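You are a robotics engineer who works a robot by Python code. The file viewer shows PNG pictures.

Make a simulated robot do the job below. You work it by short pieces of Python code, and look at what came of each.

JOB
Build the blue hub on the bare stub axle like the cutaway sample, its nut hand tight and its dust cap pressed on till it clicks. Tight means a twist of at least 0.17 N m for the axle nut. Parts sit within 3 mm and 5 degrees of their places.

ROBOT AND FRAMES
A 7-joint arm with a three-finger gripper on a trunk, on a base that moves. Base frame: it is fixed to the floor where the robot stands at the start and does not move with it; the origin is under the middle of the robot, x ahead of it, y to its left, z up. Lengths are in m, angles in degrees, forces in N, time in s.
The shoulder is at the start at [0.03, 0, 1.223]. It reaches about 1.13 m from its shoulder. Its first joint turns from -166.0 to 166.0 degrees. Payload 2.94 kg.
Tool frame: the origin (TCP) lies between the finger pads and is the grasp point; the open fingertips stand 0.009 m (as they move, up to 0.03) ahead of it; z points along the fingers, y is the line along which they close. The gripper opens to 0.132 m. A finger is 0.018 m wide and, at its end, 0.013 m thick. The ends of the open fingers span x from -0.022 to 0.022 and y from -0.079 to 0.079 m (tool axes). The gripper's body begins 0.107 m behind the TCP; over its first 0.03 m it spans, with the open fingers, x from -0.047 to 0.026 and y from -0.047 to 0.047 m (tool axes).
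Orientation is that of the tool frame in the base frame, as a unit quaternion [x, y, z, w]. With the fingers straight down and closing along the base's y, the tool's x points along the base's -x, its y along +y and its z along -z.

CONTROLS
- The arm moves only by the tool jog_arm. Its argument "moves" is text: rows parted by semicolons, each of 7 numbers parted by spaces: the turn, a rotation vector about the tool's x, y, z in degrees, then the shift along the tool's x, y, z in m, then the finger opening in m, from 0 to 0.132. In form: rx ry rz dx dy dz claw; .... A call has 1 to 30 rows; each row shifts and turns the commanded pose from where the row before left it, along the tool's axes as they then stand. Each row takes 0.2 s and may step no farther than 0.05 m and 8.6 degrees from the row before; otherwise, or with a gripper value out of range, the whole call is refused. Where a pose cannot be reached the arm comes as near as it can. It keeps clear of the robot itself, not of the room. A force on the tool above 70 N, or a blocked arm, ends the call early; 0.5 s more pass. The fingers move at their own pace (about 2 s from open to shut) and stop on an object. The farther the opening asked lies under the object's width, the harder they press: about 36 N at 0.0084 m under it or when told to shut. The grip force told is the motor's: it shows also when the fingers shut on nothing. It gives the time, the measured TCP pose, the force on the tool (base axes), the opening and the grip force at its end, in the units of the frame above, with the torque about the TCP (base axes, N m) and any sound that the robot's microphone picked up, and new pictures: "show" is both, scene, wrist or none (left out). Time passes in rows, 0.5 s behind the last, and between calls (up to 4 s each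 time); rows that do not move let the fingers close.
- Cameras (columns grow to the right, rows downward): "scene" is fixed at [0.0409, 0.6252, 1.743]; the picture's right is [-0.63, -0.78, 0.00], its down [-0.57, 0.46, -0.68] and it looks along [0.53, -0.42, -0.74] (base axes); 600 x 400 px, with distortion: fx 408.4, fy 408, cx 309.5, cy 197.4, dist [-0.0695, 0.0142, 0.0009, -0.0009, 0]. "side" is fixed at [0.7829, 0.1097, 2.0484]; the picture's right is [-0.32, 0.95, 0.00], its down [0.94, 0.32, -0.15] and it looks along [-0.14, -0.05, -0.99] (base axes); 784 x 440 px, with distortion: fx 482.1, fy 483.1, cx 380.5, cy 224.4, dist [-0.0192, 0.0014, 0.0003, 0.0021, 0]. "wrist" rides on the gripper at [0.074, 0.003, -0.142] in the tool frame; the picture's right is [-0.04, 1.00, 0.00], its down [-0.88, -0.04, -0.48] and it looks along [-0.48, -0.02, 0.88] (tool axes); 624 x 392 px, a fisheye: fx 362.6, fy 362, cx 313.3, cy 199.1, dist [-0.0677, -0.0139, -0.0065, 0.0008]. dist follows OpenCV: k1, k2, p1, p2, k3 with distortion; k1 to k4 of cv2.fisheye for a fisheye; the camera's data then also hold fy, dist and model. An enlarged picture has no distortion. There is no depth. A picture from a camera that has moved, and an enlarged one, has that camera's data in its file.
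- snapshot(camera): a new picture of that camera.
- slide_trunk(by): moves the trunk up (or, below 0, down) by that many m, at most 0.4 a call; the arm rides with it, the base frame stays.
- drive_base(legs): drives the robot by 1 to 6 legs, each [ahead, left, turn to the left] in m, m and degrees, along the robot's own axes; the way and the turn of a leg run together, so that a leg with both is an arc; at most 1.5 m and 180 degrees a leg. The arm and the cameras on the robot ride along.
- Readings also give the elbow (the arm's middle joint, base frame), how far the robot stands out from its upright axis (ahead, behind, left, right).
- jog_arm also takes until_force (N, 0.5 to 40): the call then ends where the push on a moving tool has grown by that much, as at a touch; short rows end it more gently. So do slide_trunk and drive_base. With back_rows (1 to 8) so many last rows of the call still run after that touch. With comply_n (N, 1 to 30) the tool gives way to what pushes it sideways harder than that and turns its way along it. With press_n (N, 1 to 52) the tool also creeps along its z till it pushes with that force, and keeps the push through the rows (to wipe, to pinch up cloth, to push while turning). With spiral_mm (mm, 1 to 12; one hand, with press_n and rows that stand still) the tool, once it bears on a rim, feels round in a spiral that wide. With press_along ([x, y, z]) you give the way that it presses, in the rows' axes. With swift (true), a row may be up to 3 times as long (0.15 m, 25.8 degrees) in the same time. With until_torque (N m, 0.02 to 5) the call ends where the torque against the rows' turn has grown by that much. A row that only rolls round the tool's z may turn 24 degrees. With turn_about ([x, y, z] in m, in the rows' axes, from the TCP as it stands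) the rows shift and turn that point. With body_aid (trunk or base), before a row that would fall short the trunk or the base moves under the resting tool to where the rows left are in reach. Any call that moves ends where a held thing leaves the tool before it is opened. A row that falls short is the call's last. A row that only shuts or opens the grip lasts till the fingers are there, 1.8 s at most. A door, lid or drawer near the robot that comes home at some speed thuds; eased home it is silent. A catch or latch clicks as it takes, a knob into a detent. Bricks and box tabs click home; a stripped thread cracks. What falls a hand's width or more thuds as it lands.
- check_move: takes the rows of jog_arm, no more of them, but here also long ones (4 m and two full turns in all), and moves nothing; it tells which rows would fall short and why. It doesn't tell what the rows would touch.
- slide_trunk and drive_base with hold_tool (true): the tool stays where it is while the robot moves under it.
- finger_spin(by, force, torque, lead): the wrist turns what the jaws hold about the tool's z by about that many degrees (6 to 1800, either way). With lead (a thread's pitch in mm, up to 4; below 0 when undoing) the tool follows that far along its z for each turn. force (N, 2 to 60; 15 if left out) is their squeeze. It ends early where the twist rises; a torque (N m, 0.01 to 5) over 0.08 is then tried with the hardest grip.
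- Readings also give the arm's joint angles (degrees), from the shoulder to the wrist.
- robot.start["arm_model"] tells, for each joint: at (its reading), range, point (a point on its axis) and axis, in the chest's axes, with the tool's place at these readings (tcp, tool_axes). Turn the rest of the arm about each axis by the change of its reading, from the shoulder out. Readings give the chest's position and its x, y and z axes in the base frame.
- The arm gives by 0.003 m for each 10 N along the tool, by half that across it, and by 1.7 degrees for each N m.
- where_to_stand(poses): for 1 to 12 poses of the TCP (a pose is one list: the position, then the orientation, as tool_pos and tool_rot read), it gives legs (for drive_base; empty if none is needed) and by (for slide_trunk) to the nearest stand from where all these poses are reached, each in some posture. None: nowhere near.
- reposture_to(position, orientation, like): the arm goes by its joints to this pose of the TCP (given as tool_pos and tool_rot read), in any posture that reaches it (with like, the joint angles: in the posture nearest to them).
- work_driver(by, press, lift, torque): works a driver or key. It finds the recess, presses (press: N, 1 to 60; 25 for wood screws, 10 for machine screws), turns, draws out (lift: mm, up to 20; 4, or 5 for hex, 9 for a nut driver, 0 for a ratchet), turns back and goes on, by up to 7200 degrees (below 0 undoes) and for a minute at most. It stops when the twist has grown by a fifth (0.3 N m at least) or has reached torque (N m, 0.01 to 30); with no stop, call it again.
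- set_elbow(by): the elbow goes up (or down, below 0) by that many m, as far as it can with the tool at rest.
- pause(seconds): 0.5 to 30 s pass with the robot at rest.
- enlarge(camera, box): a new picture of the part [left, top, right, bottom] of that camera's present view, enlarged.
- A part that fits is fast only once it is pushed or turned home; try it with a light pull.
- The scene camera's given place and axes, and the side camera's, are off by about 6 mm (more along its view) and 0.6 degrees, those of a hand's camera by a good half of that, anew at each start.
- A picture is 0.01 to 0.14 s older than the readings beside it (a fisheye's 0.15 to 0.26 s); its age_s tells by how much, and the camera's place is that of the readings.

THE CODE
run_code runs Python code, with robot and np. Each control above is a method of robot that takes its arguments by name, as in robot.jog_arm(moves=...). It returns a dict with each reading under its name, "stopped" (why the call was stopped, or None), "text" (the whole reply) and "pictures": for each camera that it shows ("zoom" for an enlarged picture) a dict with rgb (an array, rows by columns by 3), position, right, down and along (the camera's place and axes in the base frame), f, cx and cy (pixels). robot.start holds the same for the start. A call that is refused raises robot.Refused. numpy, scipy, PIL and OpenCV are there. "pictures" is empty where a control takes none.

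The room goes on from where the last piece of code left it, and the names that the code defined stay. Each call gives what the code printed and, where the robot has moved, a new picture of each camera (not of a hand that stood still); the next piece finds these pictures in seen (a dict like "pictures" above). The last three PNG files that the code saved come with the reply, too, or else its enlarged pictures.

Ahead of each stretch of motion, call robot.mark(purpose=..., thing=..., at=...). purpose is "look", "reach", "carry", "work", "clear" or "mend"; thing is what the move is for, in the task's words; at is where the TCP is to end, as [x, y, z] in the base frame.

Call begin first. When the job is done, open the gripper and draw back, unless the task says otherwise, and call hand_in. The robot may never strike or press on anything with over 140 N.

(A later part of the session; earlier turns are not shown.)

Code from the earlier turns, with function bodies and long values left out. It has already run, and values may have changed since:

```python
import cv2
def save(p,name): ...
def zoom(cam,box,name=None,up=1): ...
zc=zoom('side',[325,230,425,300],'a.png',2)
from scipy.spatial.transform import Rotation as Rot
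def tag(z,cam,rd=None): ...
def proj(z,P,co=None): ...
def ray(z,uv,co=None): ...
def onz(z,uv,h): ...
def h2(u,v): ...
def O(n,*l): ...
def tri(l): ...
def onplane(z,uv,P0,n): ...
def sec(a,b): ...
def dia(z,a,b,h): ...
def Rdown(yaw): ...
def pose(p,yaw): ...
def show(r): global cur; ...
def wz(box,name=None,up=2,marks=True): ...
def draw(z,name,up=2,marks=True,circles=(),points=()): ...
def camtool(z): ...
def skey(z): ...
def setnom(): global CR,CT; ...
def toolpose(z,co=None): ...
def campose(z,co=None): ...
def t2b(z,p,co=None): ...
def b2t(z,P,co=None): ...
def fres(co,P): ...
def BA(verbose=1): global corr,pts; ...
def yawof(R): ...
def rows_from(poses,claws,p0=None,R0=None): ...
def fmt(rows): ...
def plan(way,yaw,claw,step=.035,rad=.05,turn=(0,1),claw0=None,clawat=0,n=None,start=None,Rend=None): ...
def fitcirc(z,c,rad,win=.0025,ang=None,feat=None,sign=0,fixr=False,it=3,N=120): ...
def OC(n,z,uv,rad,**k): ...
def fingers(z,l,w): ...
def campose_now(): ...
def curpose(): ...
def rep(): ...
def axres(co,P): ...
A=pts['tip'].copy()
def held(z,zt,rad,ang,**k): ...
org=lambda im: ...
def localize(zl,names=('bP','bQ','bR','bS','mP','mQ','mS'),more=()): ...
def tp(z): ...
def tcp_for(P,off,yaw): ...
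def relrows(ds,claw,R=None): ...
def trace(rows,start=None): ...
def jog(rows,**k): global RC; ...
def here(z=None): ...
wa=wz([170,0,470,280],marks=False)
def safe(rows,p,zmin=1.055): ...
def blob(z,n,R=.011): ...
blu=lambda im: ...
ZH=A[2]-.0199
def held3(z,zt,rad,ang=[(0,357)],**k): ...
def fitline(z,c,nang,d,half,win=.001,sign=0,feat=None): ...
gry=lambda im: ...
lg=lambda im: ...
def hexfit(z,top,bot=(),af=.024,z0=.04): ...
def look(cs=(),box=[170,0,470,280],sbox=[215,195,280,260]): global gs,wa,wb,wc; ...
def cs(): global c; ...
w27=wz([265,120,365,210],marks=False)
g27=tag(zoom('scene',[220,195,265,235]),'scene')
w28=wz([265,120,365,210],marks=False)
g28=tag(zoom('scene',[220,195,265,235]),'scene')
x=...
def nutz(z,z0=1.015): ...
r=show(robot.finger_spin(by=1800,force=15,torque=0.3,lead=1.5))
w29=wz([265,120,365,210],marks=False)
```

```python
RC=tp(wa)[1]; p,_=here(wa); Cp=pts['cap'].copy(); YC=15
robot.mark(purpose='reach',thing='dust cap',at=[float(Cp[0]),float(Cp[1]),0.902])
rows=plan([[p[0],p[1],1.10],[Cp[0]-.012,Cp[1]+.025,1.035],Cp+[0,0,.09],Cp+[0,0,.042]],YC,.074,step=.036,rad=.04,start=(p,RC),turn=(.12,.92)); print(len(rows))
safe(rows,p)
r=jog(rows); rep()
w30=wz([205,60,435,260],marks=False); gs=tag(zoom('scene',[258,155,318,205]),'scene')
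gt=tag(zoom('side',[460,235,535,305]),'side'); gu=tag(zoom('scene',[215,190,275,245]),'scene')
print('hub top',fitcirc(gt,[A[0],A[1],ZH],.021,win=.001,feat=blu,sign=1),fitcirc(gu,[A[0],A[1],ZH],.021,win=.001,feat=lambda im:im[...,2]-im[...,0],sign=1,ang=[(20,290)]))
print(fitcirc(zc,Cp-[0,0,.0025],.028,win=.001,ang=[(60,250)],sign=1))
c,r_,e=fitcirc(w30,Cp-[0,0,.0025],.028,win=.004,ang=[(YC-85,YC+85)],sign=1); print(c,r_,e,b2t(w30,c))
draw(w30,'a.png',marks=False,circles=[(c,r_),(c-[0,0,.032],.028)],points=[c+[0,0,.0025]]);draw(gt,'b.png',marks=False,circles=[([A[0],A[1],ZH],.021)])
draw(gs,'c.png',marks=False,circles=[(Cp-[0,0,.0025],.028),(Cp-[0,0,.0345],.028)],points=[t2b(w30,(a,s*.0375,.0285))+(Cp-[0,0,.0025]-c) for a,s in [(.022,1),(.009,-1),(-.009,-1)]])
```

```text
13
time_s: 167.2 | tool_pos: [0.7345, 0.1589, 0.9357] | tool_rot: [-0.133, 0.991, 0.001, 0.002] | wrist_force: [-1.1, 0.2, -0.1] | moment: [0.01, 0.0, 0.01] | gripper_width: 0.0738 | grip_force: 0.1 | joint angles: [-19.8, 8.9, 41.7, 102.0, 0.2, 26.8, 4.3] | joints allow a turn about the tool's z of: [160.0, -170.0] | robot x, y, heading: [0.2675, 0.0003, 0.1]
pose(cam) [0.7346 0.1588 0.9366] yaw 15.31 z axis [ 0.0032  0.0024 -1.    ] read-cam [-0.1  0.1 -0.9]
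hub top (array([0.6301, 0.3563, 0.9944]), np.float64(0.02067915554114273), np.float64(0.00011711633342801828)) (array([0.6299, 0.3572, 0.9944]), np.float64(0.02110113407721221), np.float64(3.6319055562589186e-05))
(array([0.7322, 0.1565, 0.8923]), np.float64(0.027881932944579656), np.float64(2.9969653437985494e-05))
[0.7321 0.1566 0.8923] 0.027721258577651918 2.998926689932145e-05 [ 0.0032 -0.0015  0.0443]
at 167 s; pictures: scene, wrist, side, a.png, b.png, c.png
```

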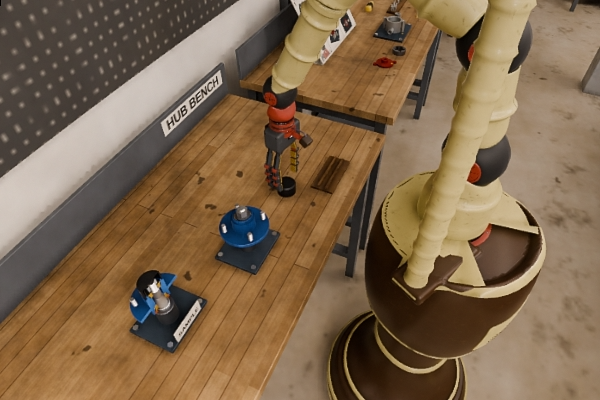

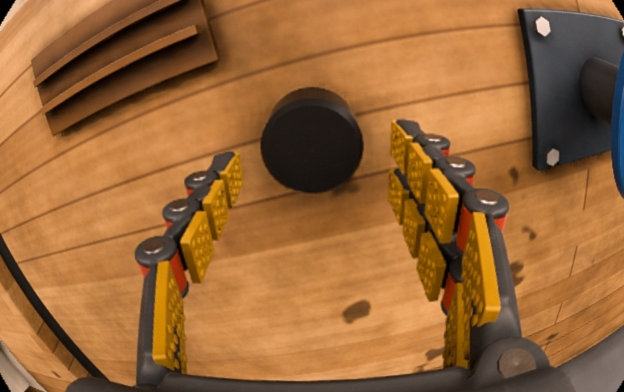

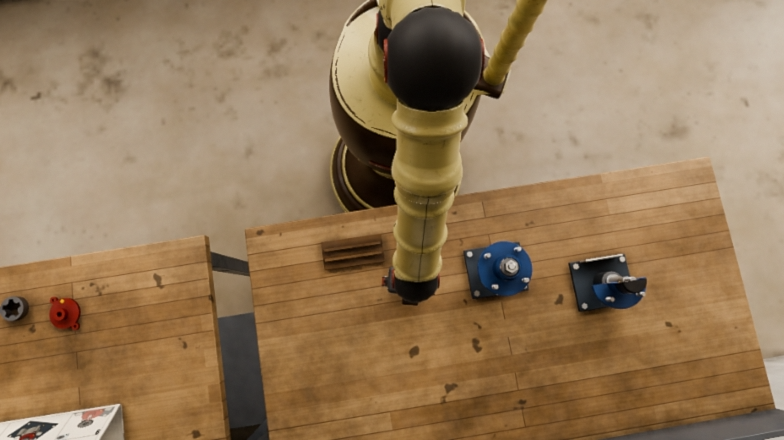

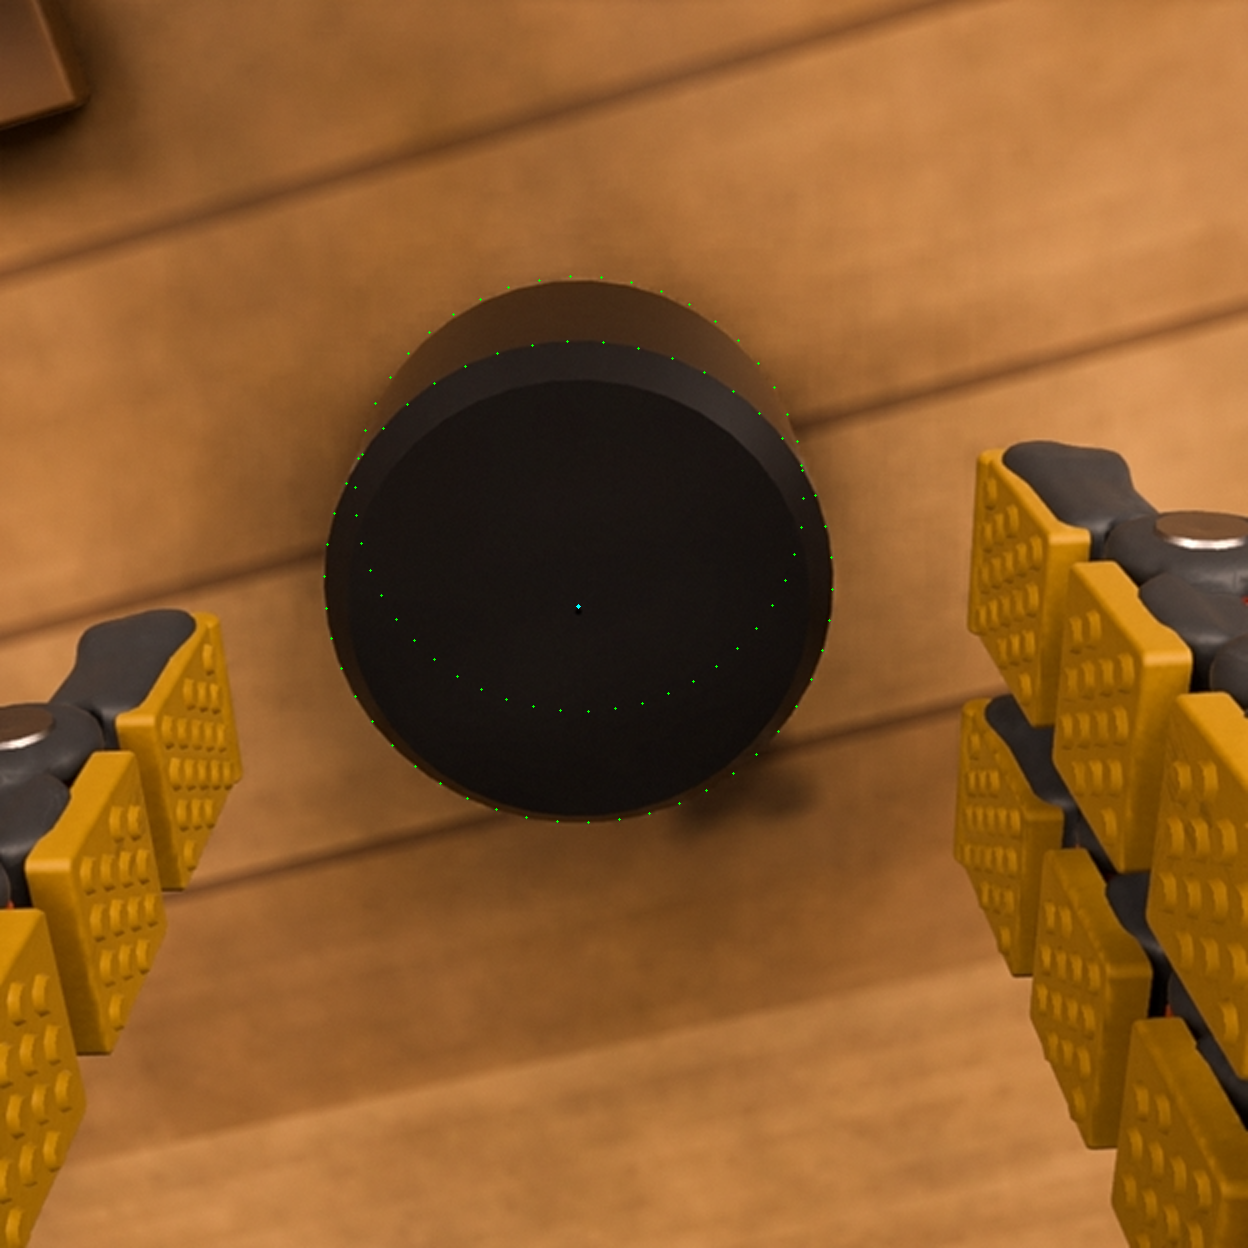

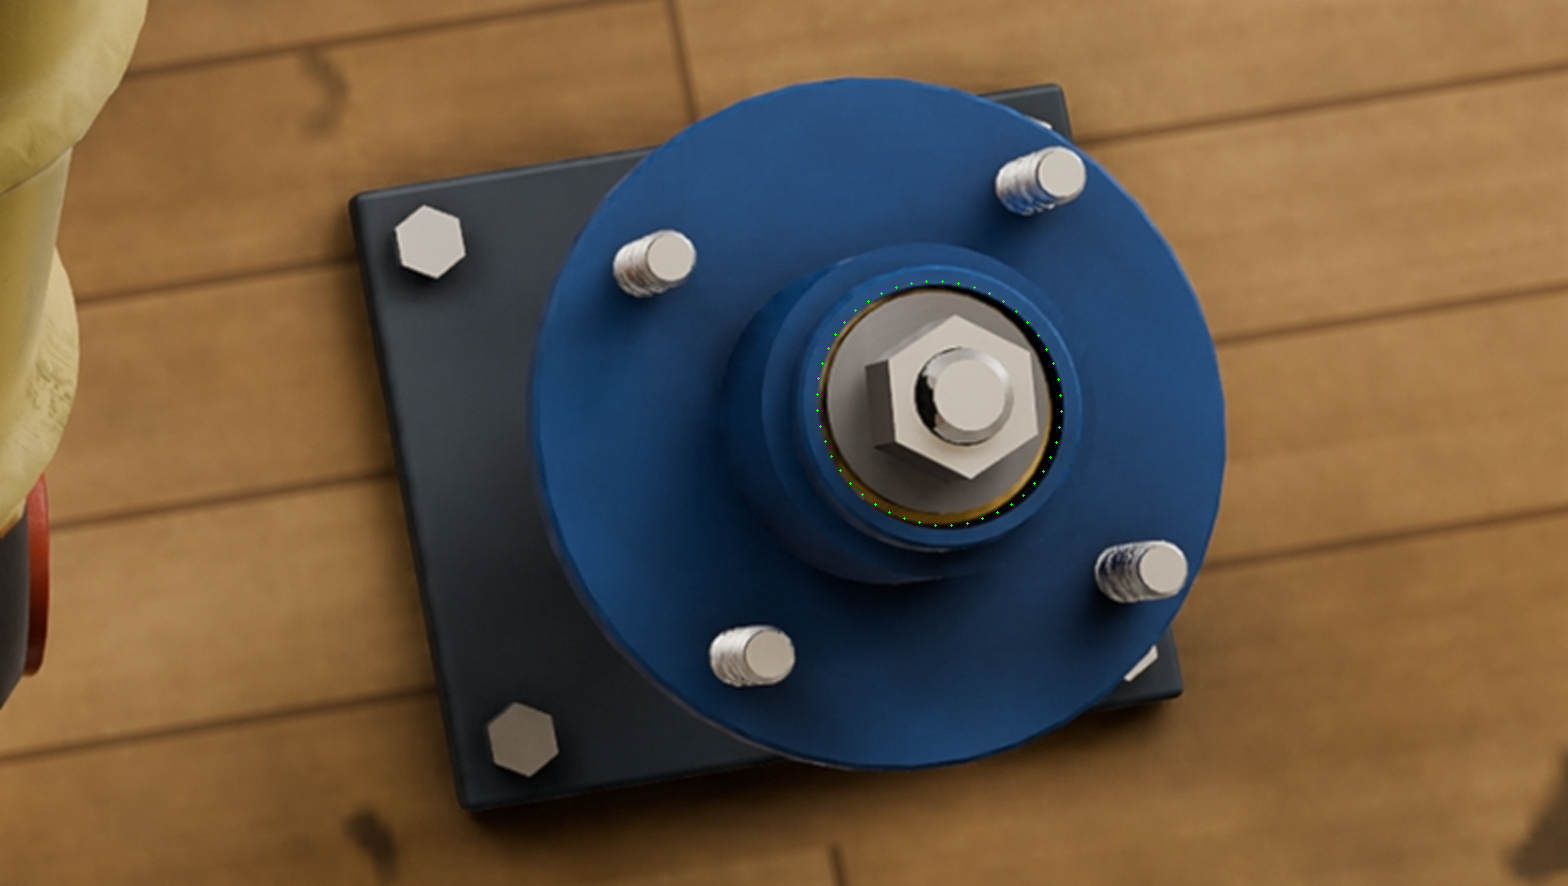

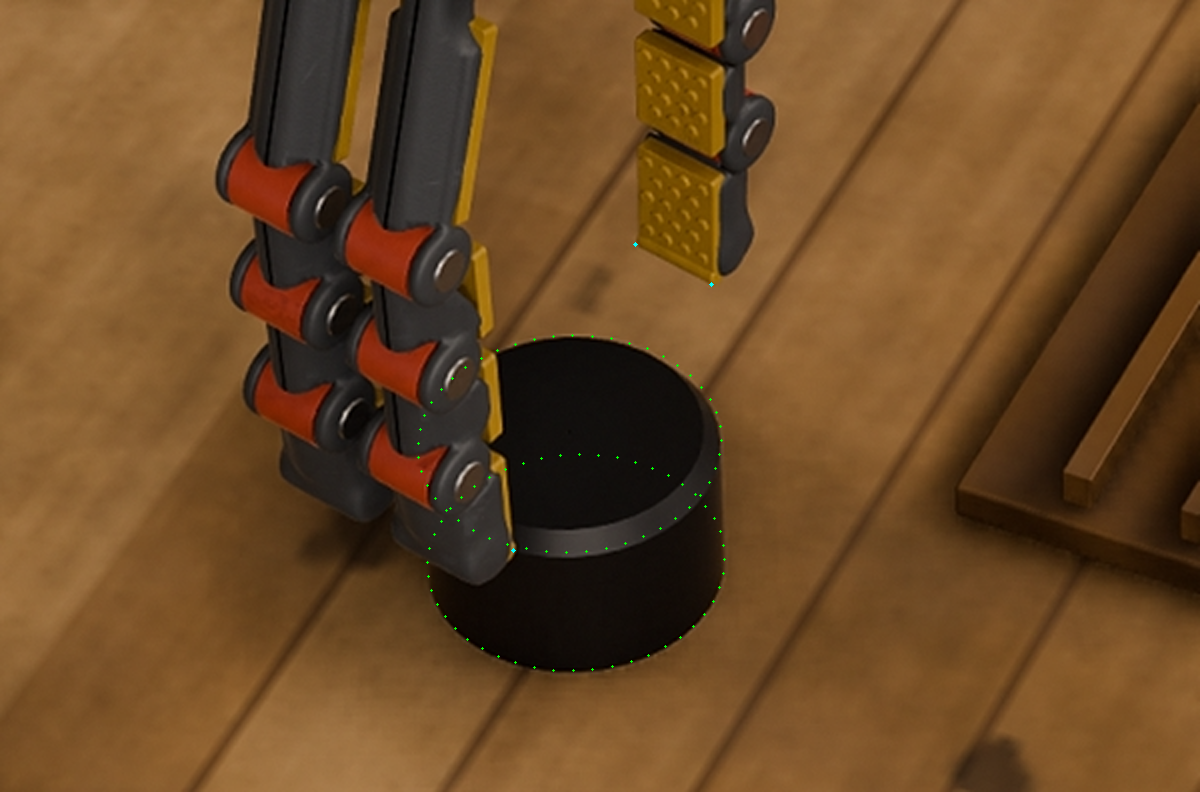

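```python
RC=Rot.from_rotvec([.002,-.003,0])*RC; print(RC.apply([0,0,1]))
T=tcp_for(c+[0,0,.0022],[.0009,.0003,.007],YC)
rows=plan([T],YC,.074,step=.015,start=(tp(w30)[0],RC))+[[0,0,0,0,0,0,.045]]*2
r=jog(rows); rep()
w31=wz([205,60,435,260],marks=False)
c=held3(w31,.0098,.0278,ang=[(-75,75)],sign=1); offc=b2t(w31,c)
draw(w31,'a.png',marks=False,circles=[(c,.0278),(c-[0,0,.0315],.0278)],points=[c+[0,0,.003]])
```

```text
[ 0.003  0.002 -1.   ]
time_s: 170.1 | tool_pos: [0.7322, 0.1564, 0.9002] | tool_rot: [-0.132, 0.991, 0.0, 0.001] | wrist_force: [-0.4, -0.3, 0.2] | mean force: [0.42, 0.19, 0.48] | moment: [0.03, 0.0, 0.0] | gripper_width: 0.0551 | grip_force: 33.1 | joint angles: [-19.7, 12.2, 43.7, 100.7, 0.0, 23.2, 4.3] | joints allow a turn about the tool's z of: [160.0, -170.0] | robot x, y, heading: [0.2675, 0.0003, 0.1]
pose(cam) [0.7319 0.1569 0.9018] yaw 15.25 z axis [-0.0006  0.     -1.    ] read-cam [ 0.3 -0.5 -1.6]
held3 [0.7339 0.1571 0.889 ] err 0.08 tool [-1.97 -0.37 12.77]
at 170 s; pictures: scene, wrist, side, a.png
```

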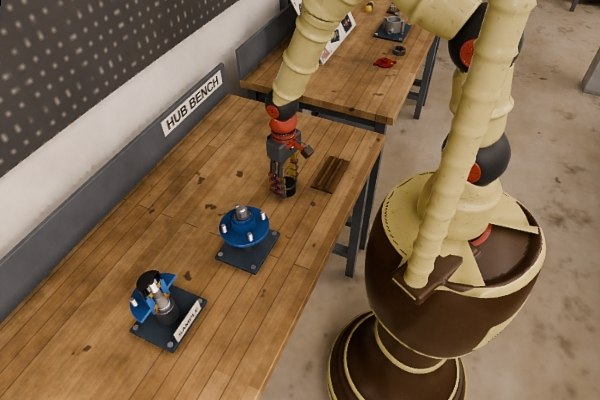

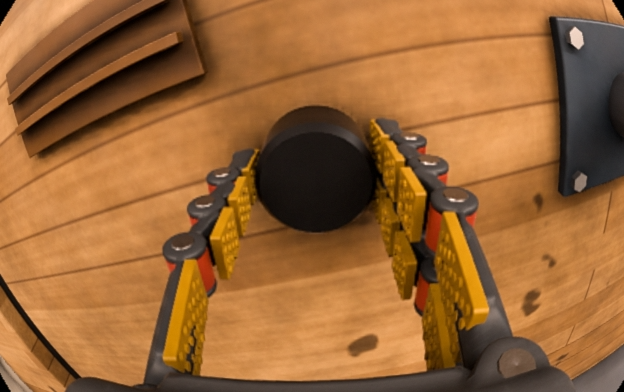

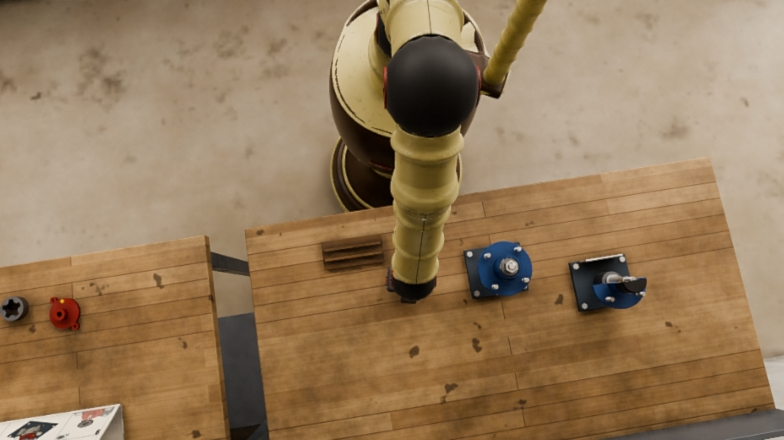

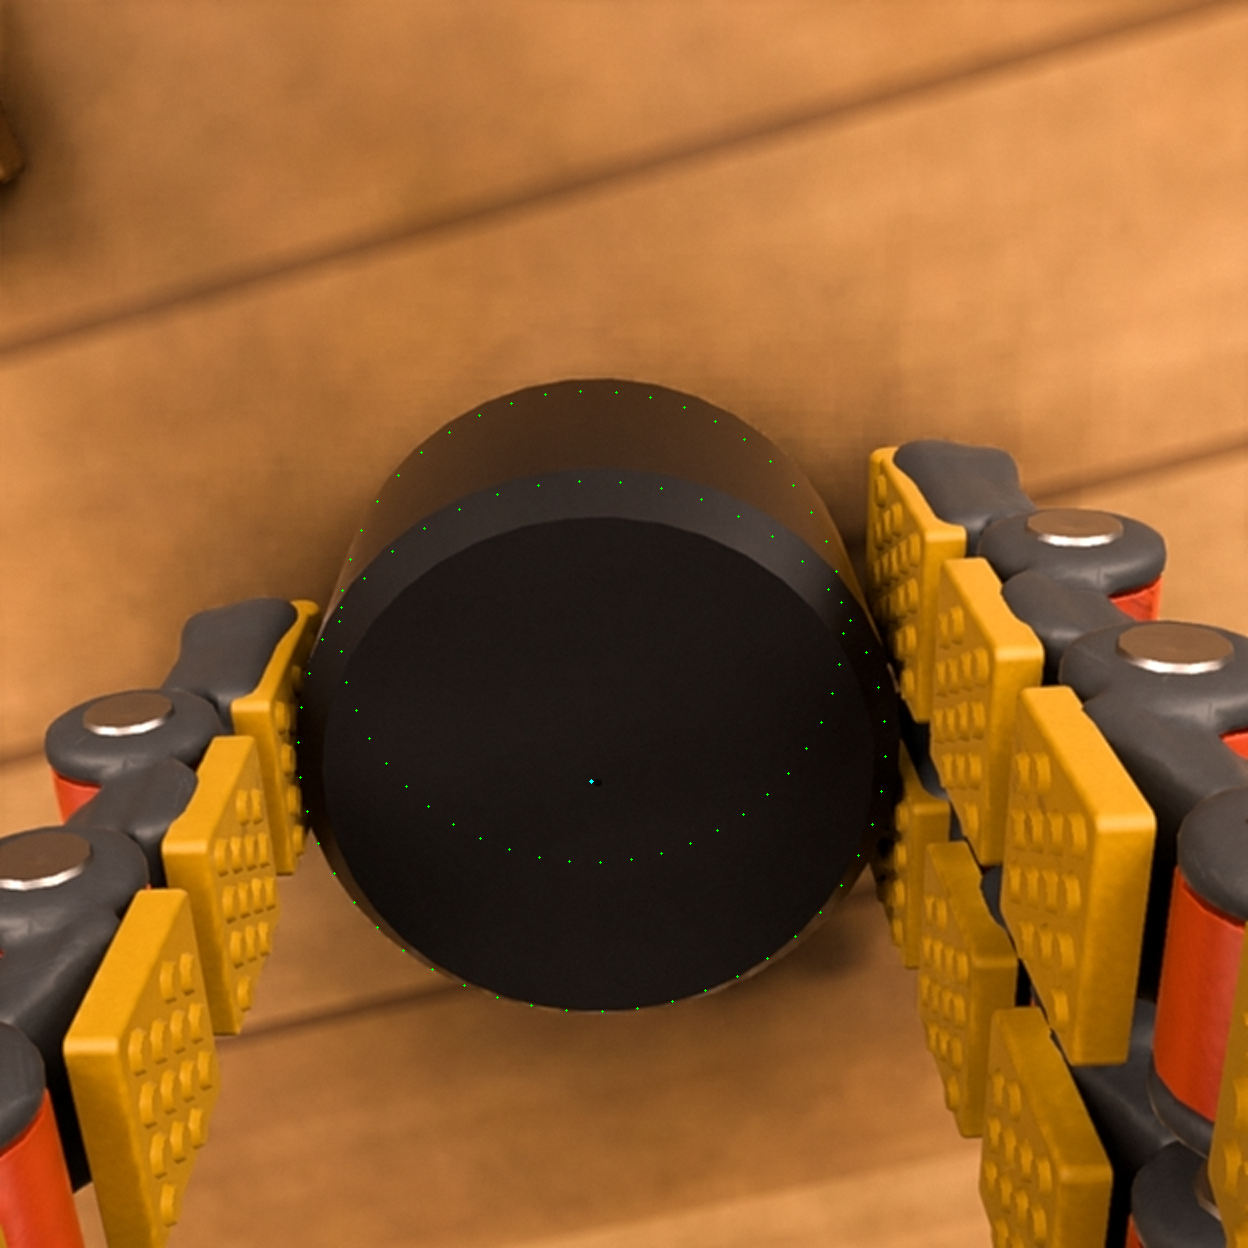

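```python
ctop=onz(w31,h2(598,783),t2b(w31,(0,0,.007))[2]); print(b2t(w31,ctop))
a=fitcirc(w31,ctop-[0,0,.003],.0278,win=.0012,ang=[(YC+120,YC+240)],feat=lambda im:im[...,0]-im[...,2],sign=1,fixr=True); print(b2t(w31,a[0]),a[2])
b=fitcirc(w31,ctop-[0,0,.0345],.0278,win=.0012,ang=[(YC+130,YC+230)],sign=1,fixr=True); print(b2t(w31,b[0]),b[2])
print('width',np.linalg.norm(onz(w31,h2(299,745),ctop[2]-.003)-onz(w31,h2(899,745),ctop[2]-.003)))
offc=b2t(w31,ctop); assert abs(offc[0]-.0005)<.0015
HC=np.array([.6300,.3570,ZH])
T=tcp_for([HC[0],HC[1],A[2]+.004],offc+[0,0,.0345],YC)
robot.mark(purpose='carry',thing='dust cap',at=[float(T[0]),float(T[1]),1.036])
p,_=here()
T2=T.copy(); T2[2]=ZH+.006+offc[2]+.0345
rows=plan([[p[0],p[1],1.02],[T[0]+.03,T[1]-.06,1.10],[T[0],T[1],1.10],T2],YC,.045,step=.032,rad=.04,start=(p,RC)); print(len(rows)); safe(rows,p,1.07); print(trace(rows,(p,RC))[-7:])
r=jog(rows); rep()
def cs():
    global c
    c=t2b(wa,offc); print('cap top',c,'bottom',t2b(wa,offc+[0,0,.0345]))
    return [(c,.0005),(t2b(wa,offc+[0,0,.003]),.0278),(t2b(wa,offc+[0,0,.0345]),.0278),(HC-[0,0,.0075],.0287),(HC-[0,0,.041],.0615)]
look(cs,box=[190,0,450,250],sbox=[212,175,282,250]); print(HC)
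```

```text
[-0.0009  0.0003  0.007 ]
[-0.      0.0003  0.01  ] 4.3945440620188e-05
[-0.0001  0.0003  0.0415] 3.157137800657156e-05
width 0.05557379547913638
17
[[ 0.6652  0.2853  1.0917 15.    ]
 [ 0.6523  0.3105  1.0987 15.    ]
 [ 0.6393  0.3365  1.099  15.    ]
 [ 0.6299  0.3552  1.0815 15.    ]
 [ 0.6292  0.3565  1.0606 15.    ]
 [ 0.6292  0.3565  1.0473 15.    ]
 [ 0.6292  0.3565  1.0419 15.    ]]
time_s: 173.9 | tool_pos: [0.6276, 0.3548, 1.0406] | tool_rot: [-0.132, 0.991, 0.0, 0.0] | wrist_force: [0.6, -0.7, -0.6] | moment: [0.0, -0.02, -0.02] | gripper_width: 0.0551 | grip_force: 33.0 | joint angles: [-47.0, 3.0, 34.5, 101.9, -0.1, 40.3, 31.8] | joints allow a turn about the tool's z of: [140.0, -200.0] | robot x, y, heading: [0.2675, 0.0003, 0.1]
pose(cam) [0.6274 0.3563 1.0413] yaw 15.23 z axis [-0.0014 -0.001  -1.    ] read-cam [ 0.2 -1.5 -0.7]
loc ['bP', 'bQ', 'bQ', 'mP', 'mS', 'bP', 'bQ'] [-0.6 -0.1 -0.1 -0.2  0.3  0.6  0.4 -0.1  0.6  0.3  0.3  0.5  0.4  0.3] corr [0.74 0.31 1.98] [ 0.08 -0.04  0.02] pose [0.6281 0.3566 1.0433] yaw 15.25 [-0.0008  0.0004 -1.    ]
cap top [0.6289 0.3571 1.0363] bottom [0.6289 0.3571 1.0018]
[0.63   0.357  0.9944]
at 174 s; pictures: scene, wrist, side, a.png, c.png
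```

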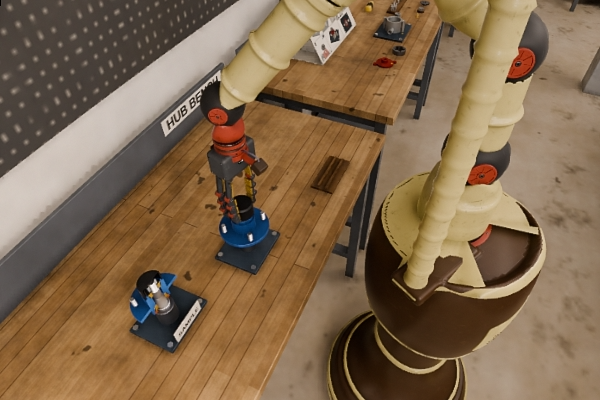

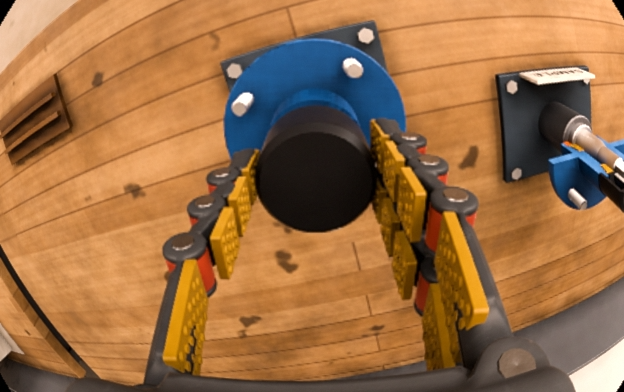

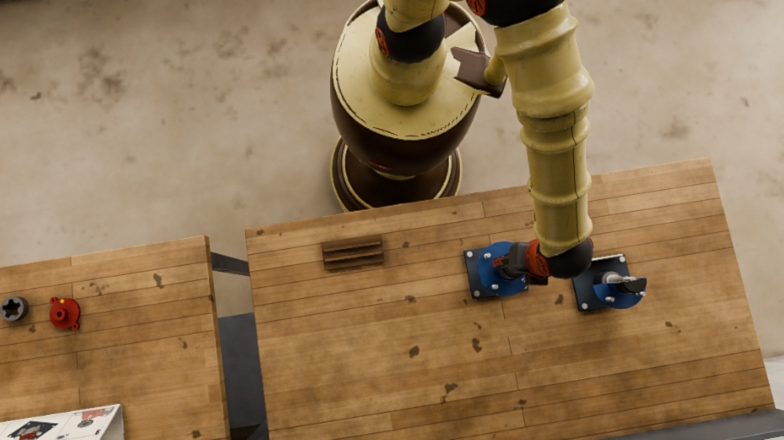

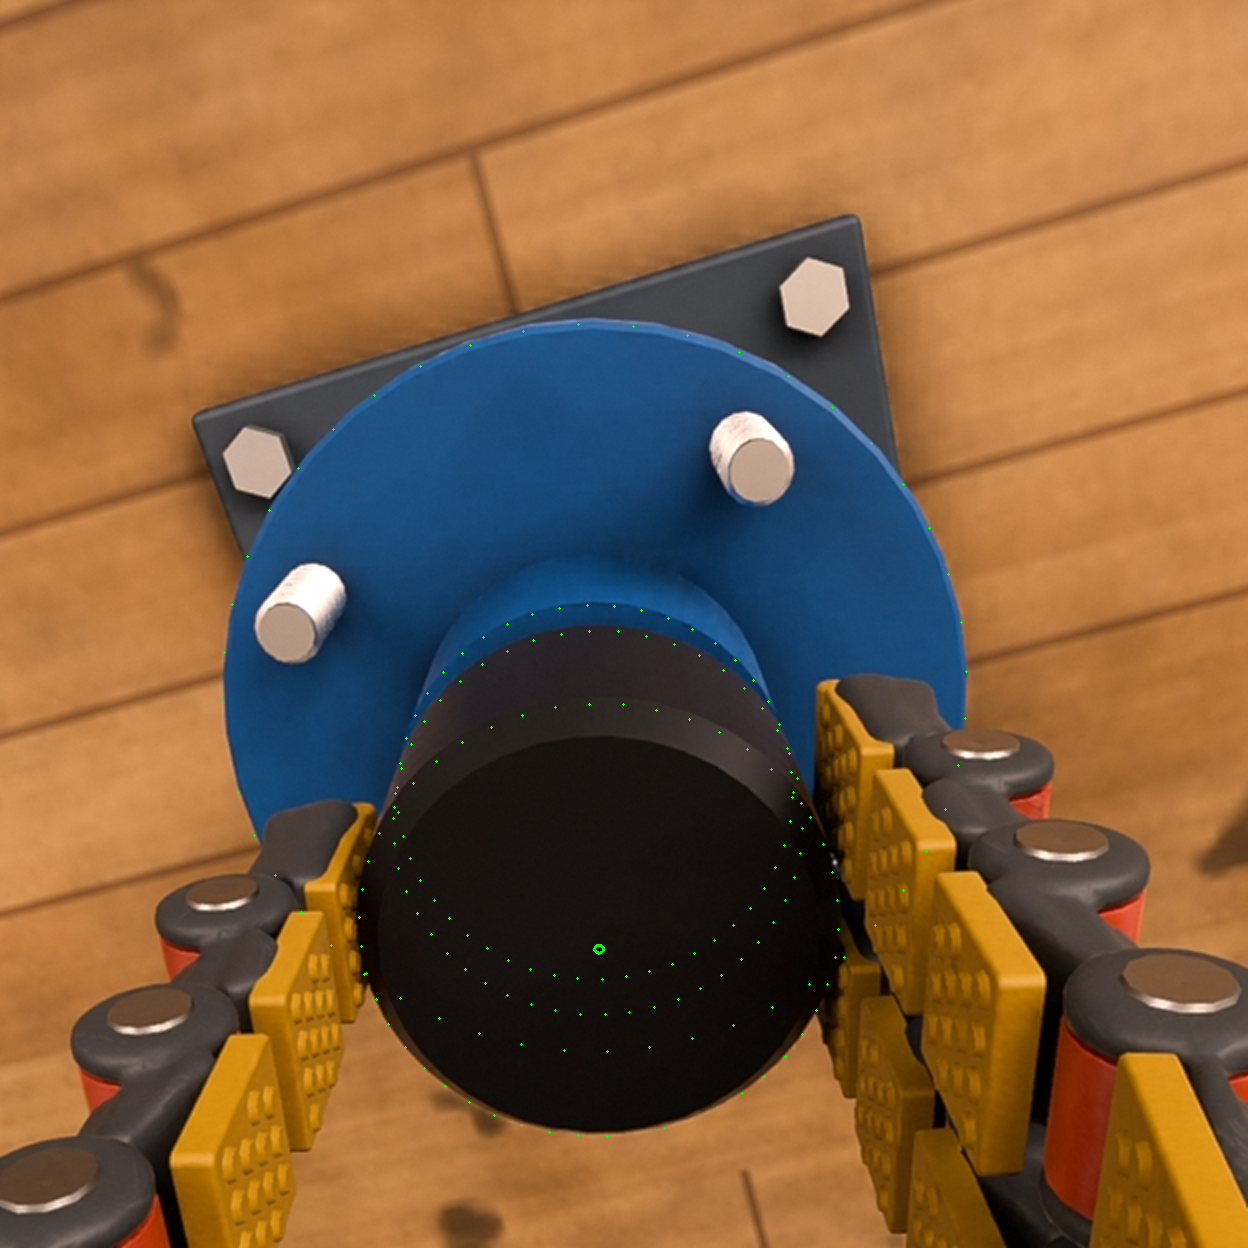

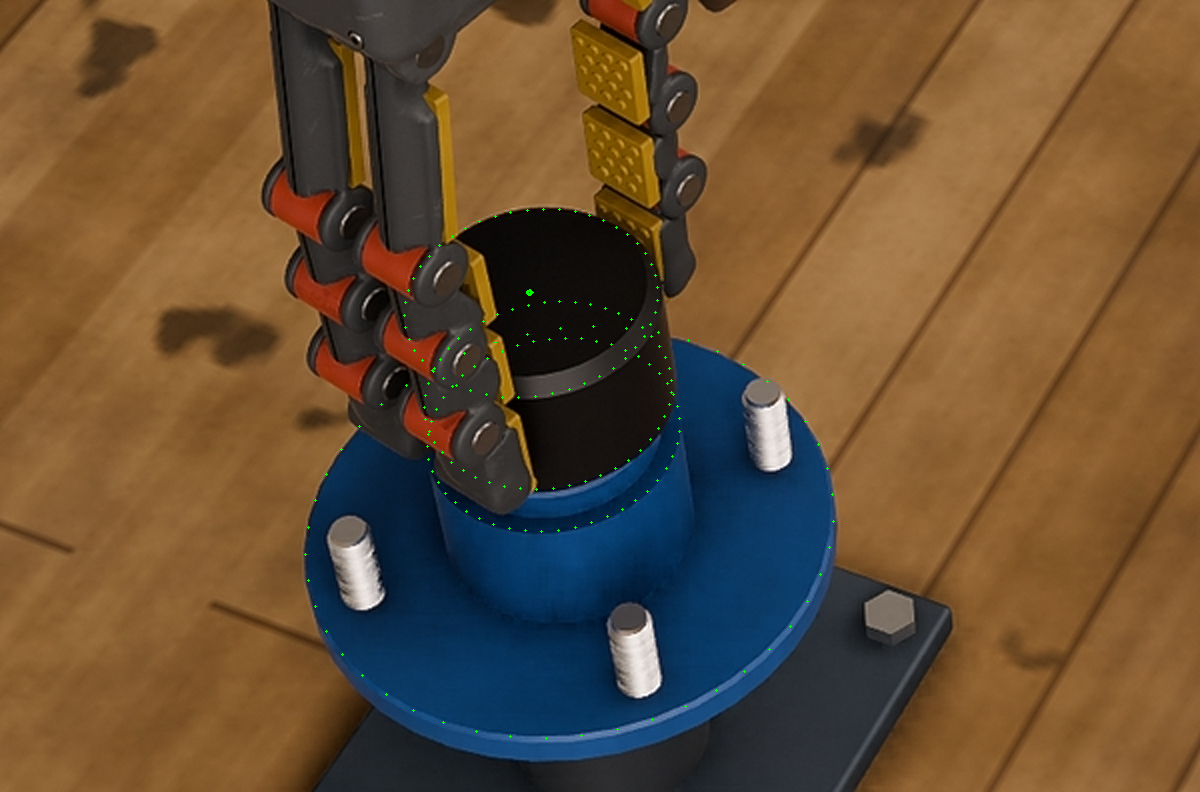

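```python
rows=relrows([[.0013,.0001,-.002]]+[[0,0,-.002]]*9,.045,RC)
r=jog(rows,until_force=7); rep()
offc=np.array([-.0003,.0003,.007])
look(cs,box=[190,0,450,250],sbox=[212,175,282,250]); print(HC)
```

```text
time_s: 176.3 | tool_pos: [0.6301, 0.3566, 1.0264] | tool_rot: [-0.132, 0.991, 0.0, 0.0] | wrist_force: [-0.8, 1.0, 0.5] | moment: [0.04, -0.01, -0.03] | gripper_width: 0.0551 | grip_force: 32.7 | joint angles: [-46.8, 4.3, 35.3, 101.3, 0.0, 38.9, 31.5] | joints allow a turn about the tool's z of: [140.0, -200.0] | robot x, y, heading: [0.2675, 0.0003, 0.1] | stopped in row 10: the force on the tool changed by as much as was asked; the commanded pose now lies on the row's line, as far along as the tool got
pose(cam) [0.6303 0.3567 1.0269] yaw 15.30 z axis [-0.0002 -0.0007 -1.    ] read-cam [-0.2 -0.1 -0.5]
loc ['bP', 'bQ', 'bQ', 'mP', 'mS', 'bP', 'bQ'] [-0.2 -0.2 -0.  -0.2  0.   0.2  0.2 -0.1  0.1  0.2  0.3  0.5  0.2  0.6] corr [0.11 0.08 0.47] [ 0.03 -0.   -0.03] pose [0.6305 0.3568 1.0273] yaw 15.27 [-0.0002 -0.0002 -1.    ]
cap top [0.6307 0.3571 1.0203] bottom [0.6307 0.3571 0.9858]
[0.63   0.357  0.9944]
at 176 s; pictures: scene, wrist, side, a.png, c.png
```

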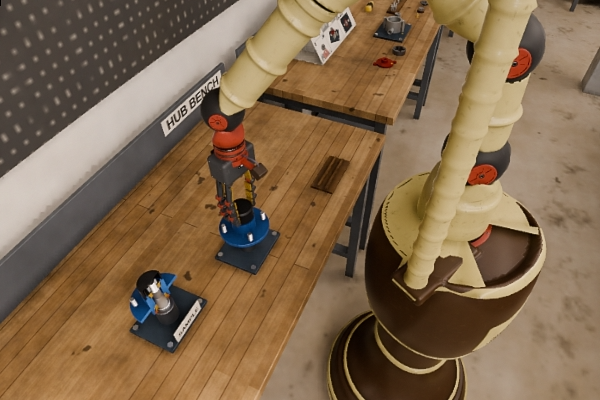

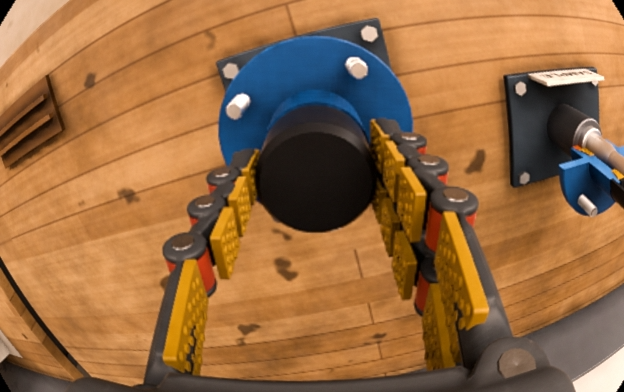

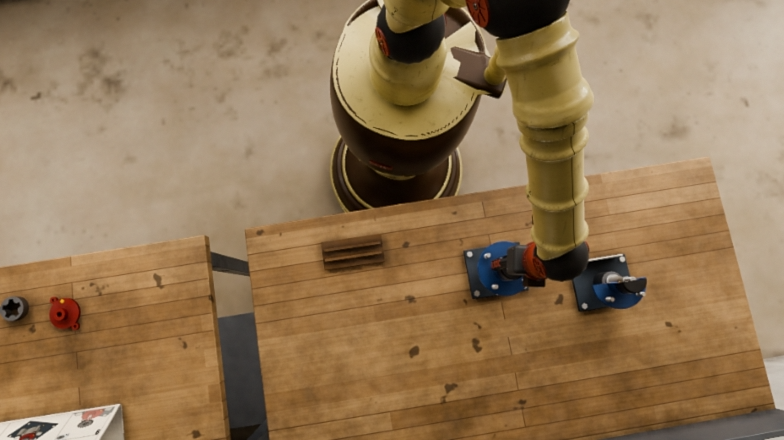

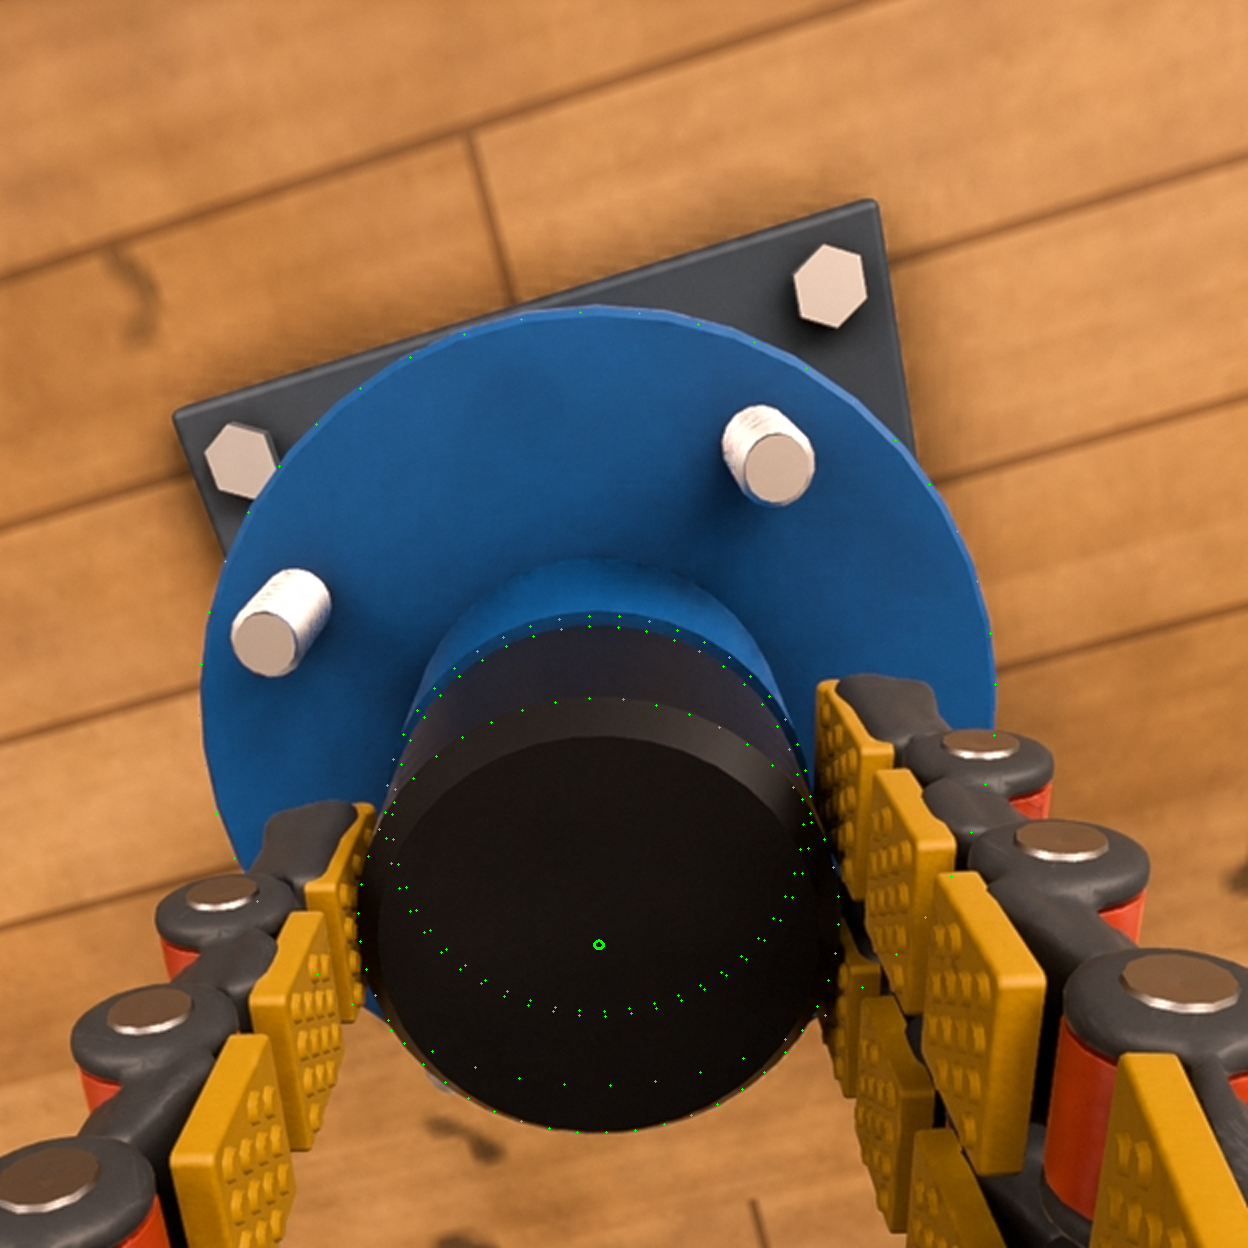

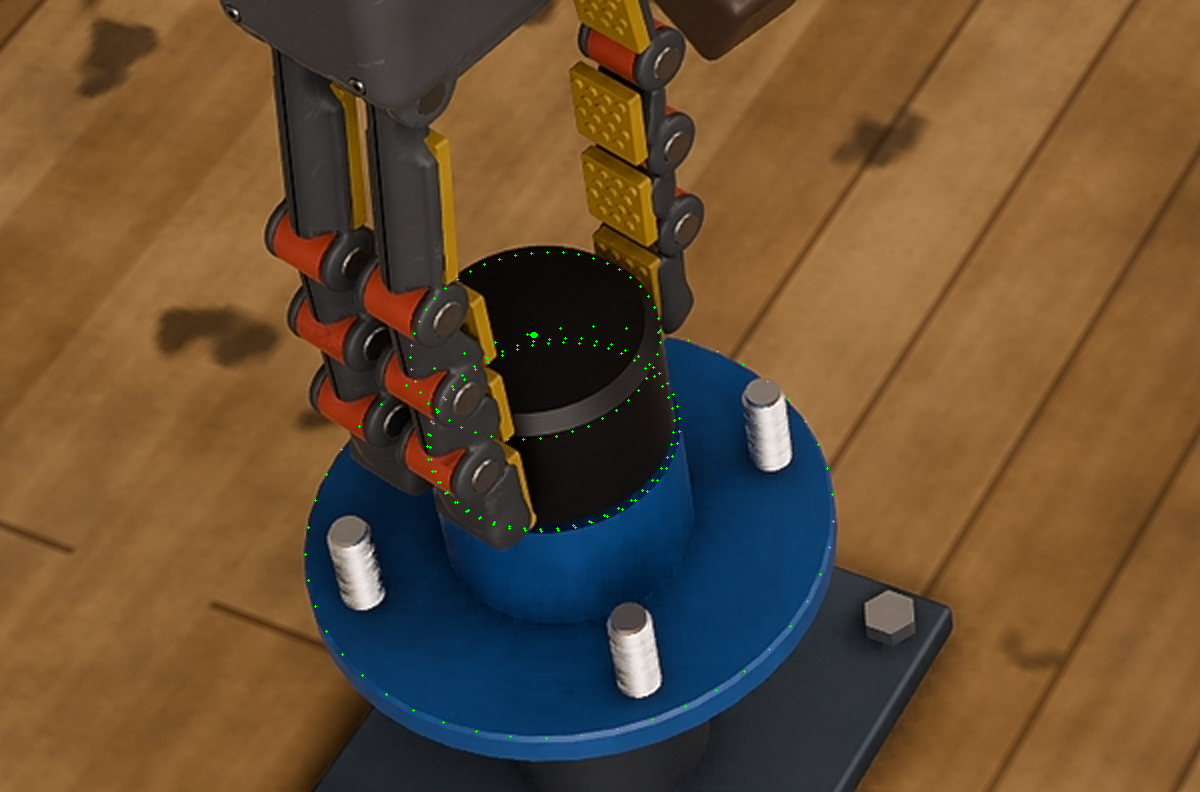

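```python
robot.mark(purpose='work',thing='dust cap',at=[0.6303,0.3567,1.026])
r=jog([[0,0,0,0,0,0,.045]]*8,press_n=30); rep()
look(cs,box=[190,0,450,250],sbox=[212,175,282,250])
```

```text
time_s: 178.1 | tool_pos: [0.6316, 0.3569, 1.0154] | tool_rot: [-0.132, 0.991, 0.002, 0.001] | wrist_force: [-2.4, -1.5, 24.4] | mean force: [-2.76, -2.09, 19.56] | moment: [0.03, 0.12, 0.0] | gripper_width: 0.0551 | grip_force: 32.5 | joint angles: [-46.7, 5.4, 35.8, 100.8, 0.3, 37.5, 31.2] | joints allow a turn about the tool's z of: [140.0, -200.0] | robot x, y, heading: [0.2675, 0.0003, 0.1] | heard: snap
pose(cam) [0.6314 0.3583 1.017 ] yaw 15.26 z axis [ 0.0005  0.0048 -1.    ] read-cam [ 0.2 -1.4 -1.6]
loc ['bP', 'bQ', 'bQ', 'mP', 'mS', 'bP', 'bQ'] [-0.2 -0.3 -0.4 -0.2  0.2  0.4  0.2 -0.   0.1  0.3  0.2  0.3  0.3  0.6] corr [ 0.28 -1.4   0.31] [-0.03 -0.02 -0.02] pose [0.6316 0.3569 1.0173] yaw 15.24 [ 0.0008  0.0042 -1.    ]
cap top [0.6319 0.3573 1.0103] bottom [0.6319 0.3574 0.9758]
at 178 s; pictures: scene, wrist, side, a.png, c.png
```

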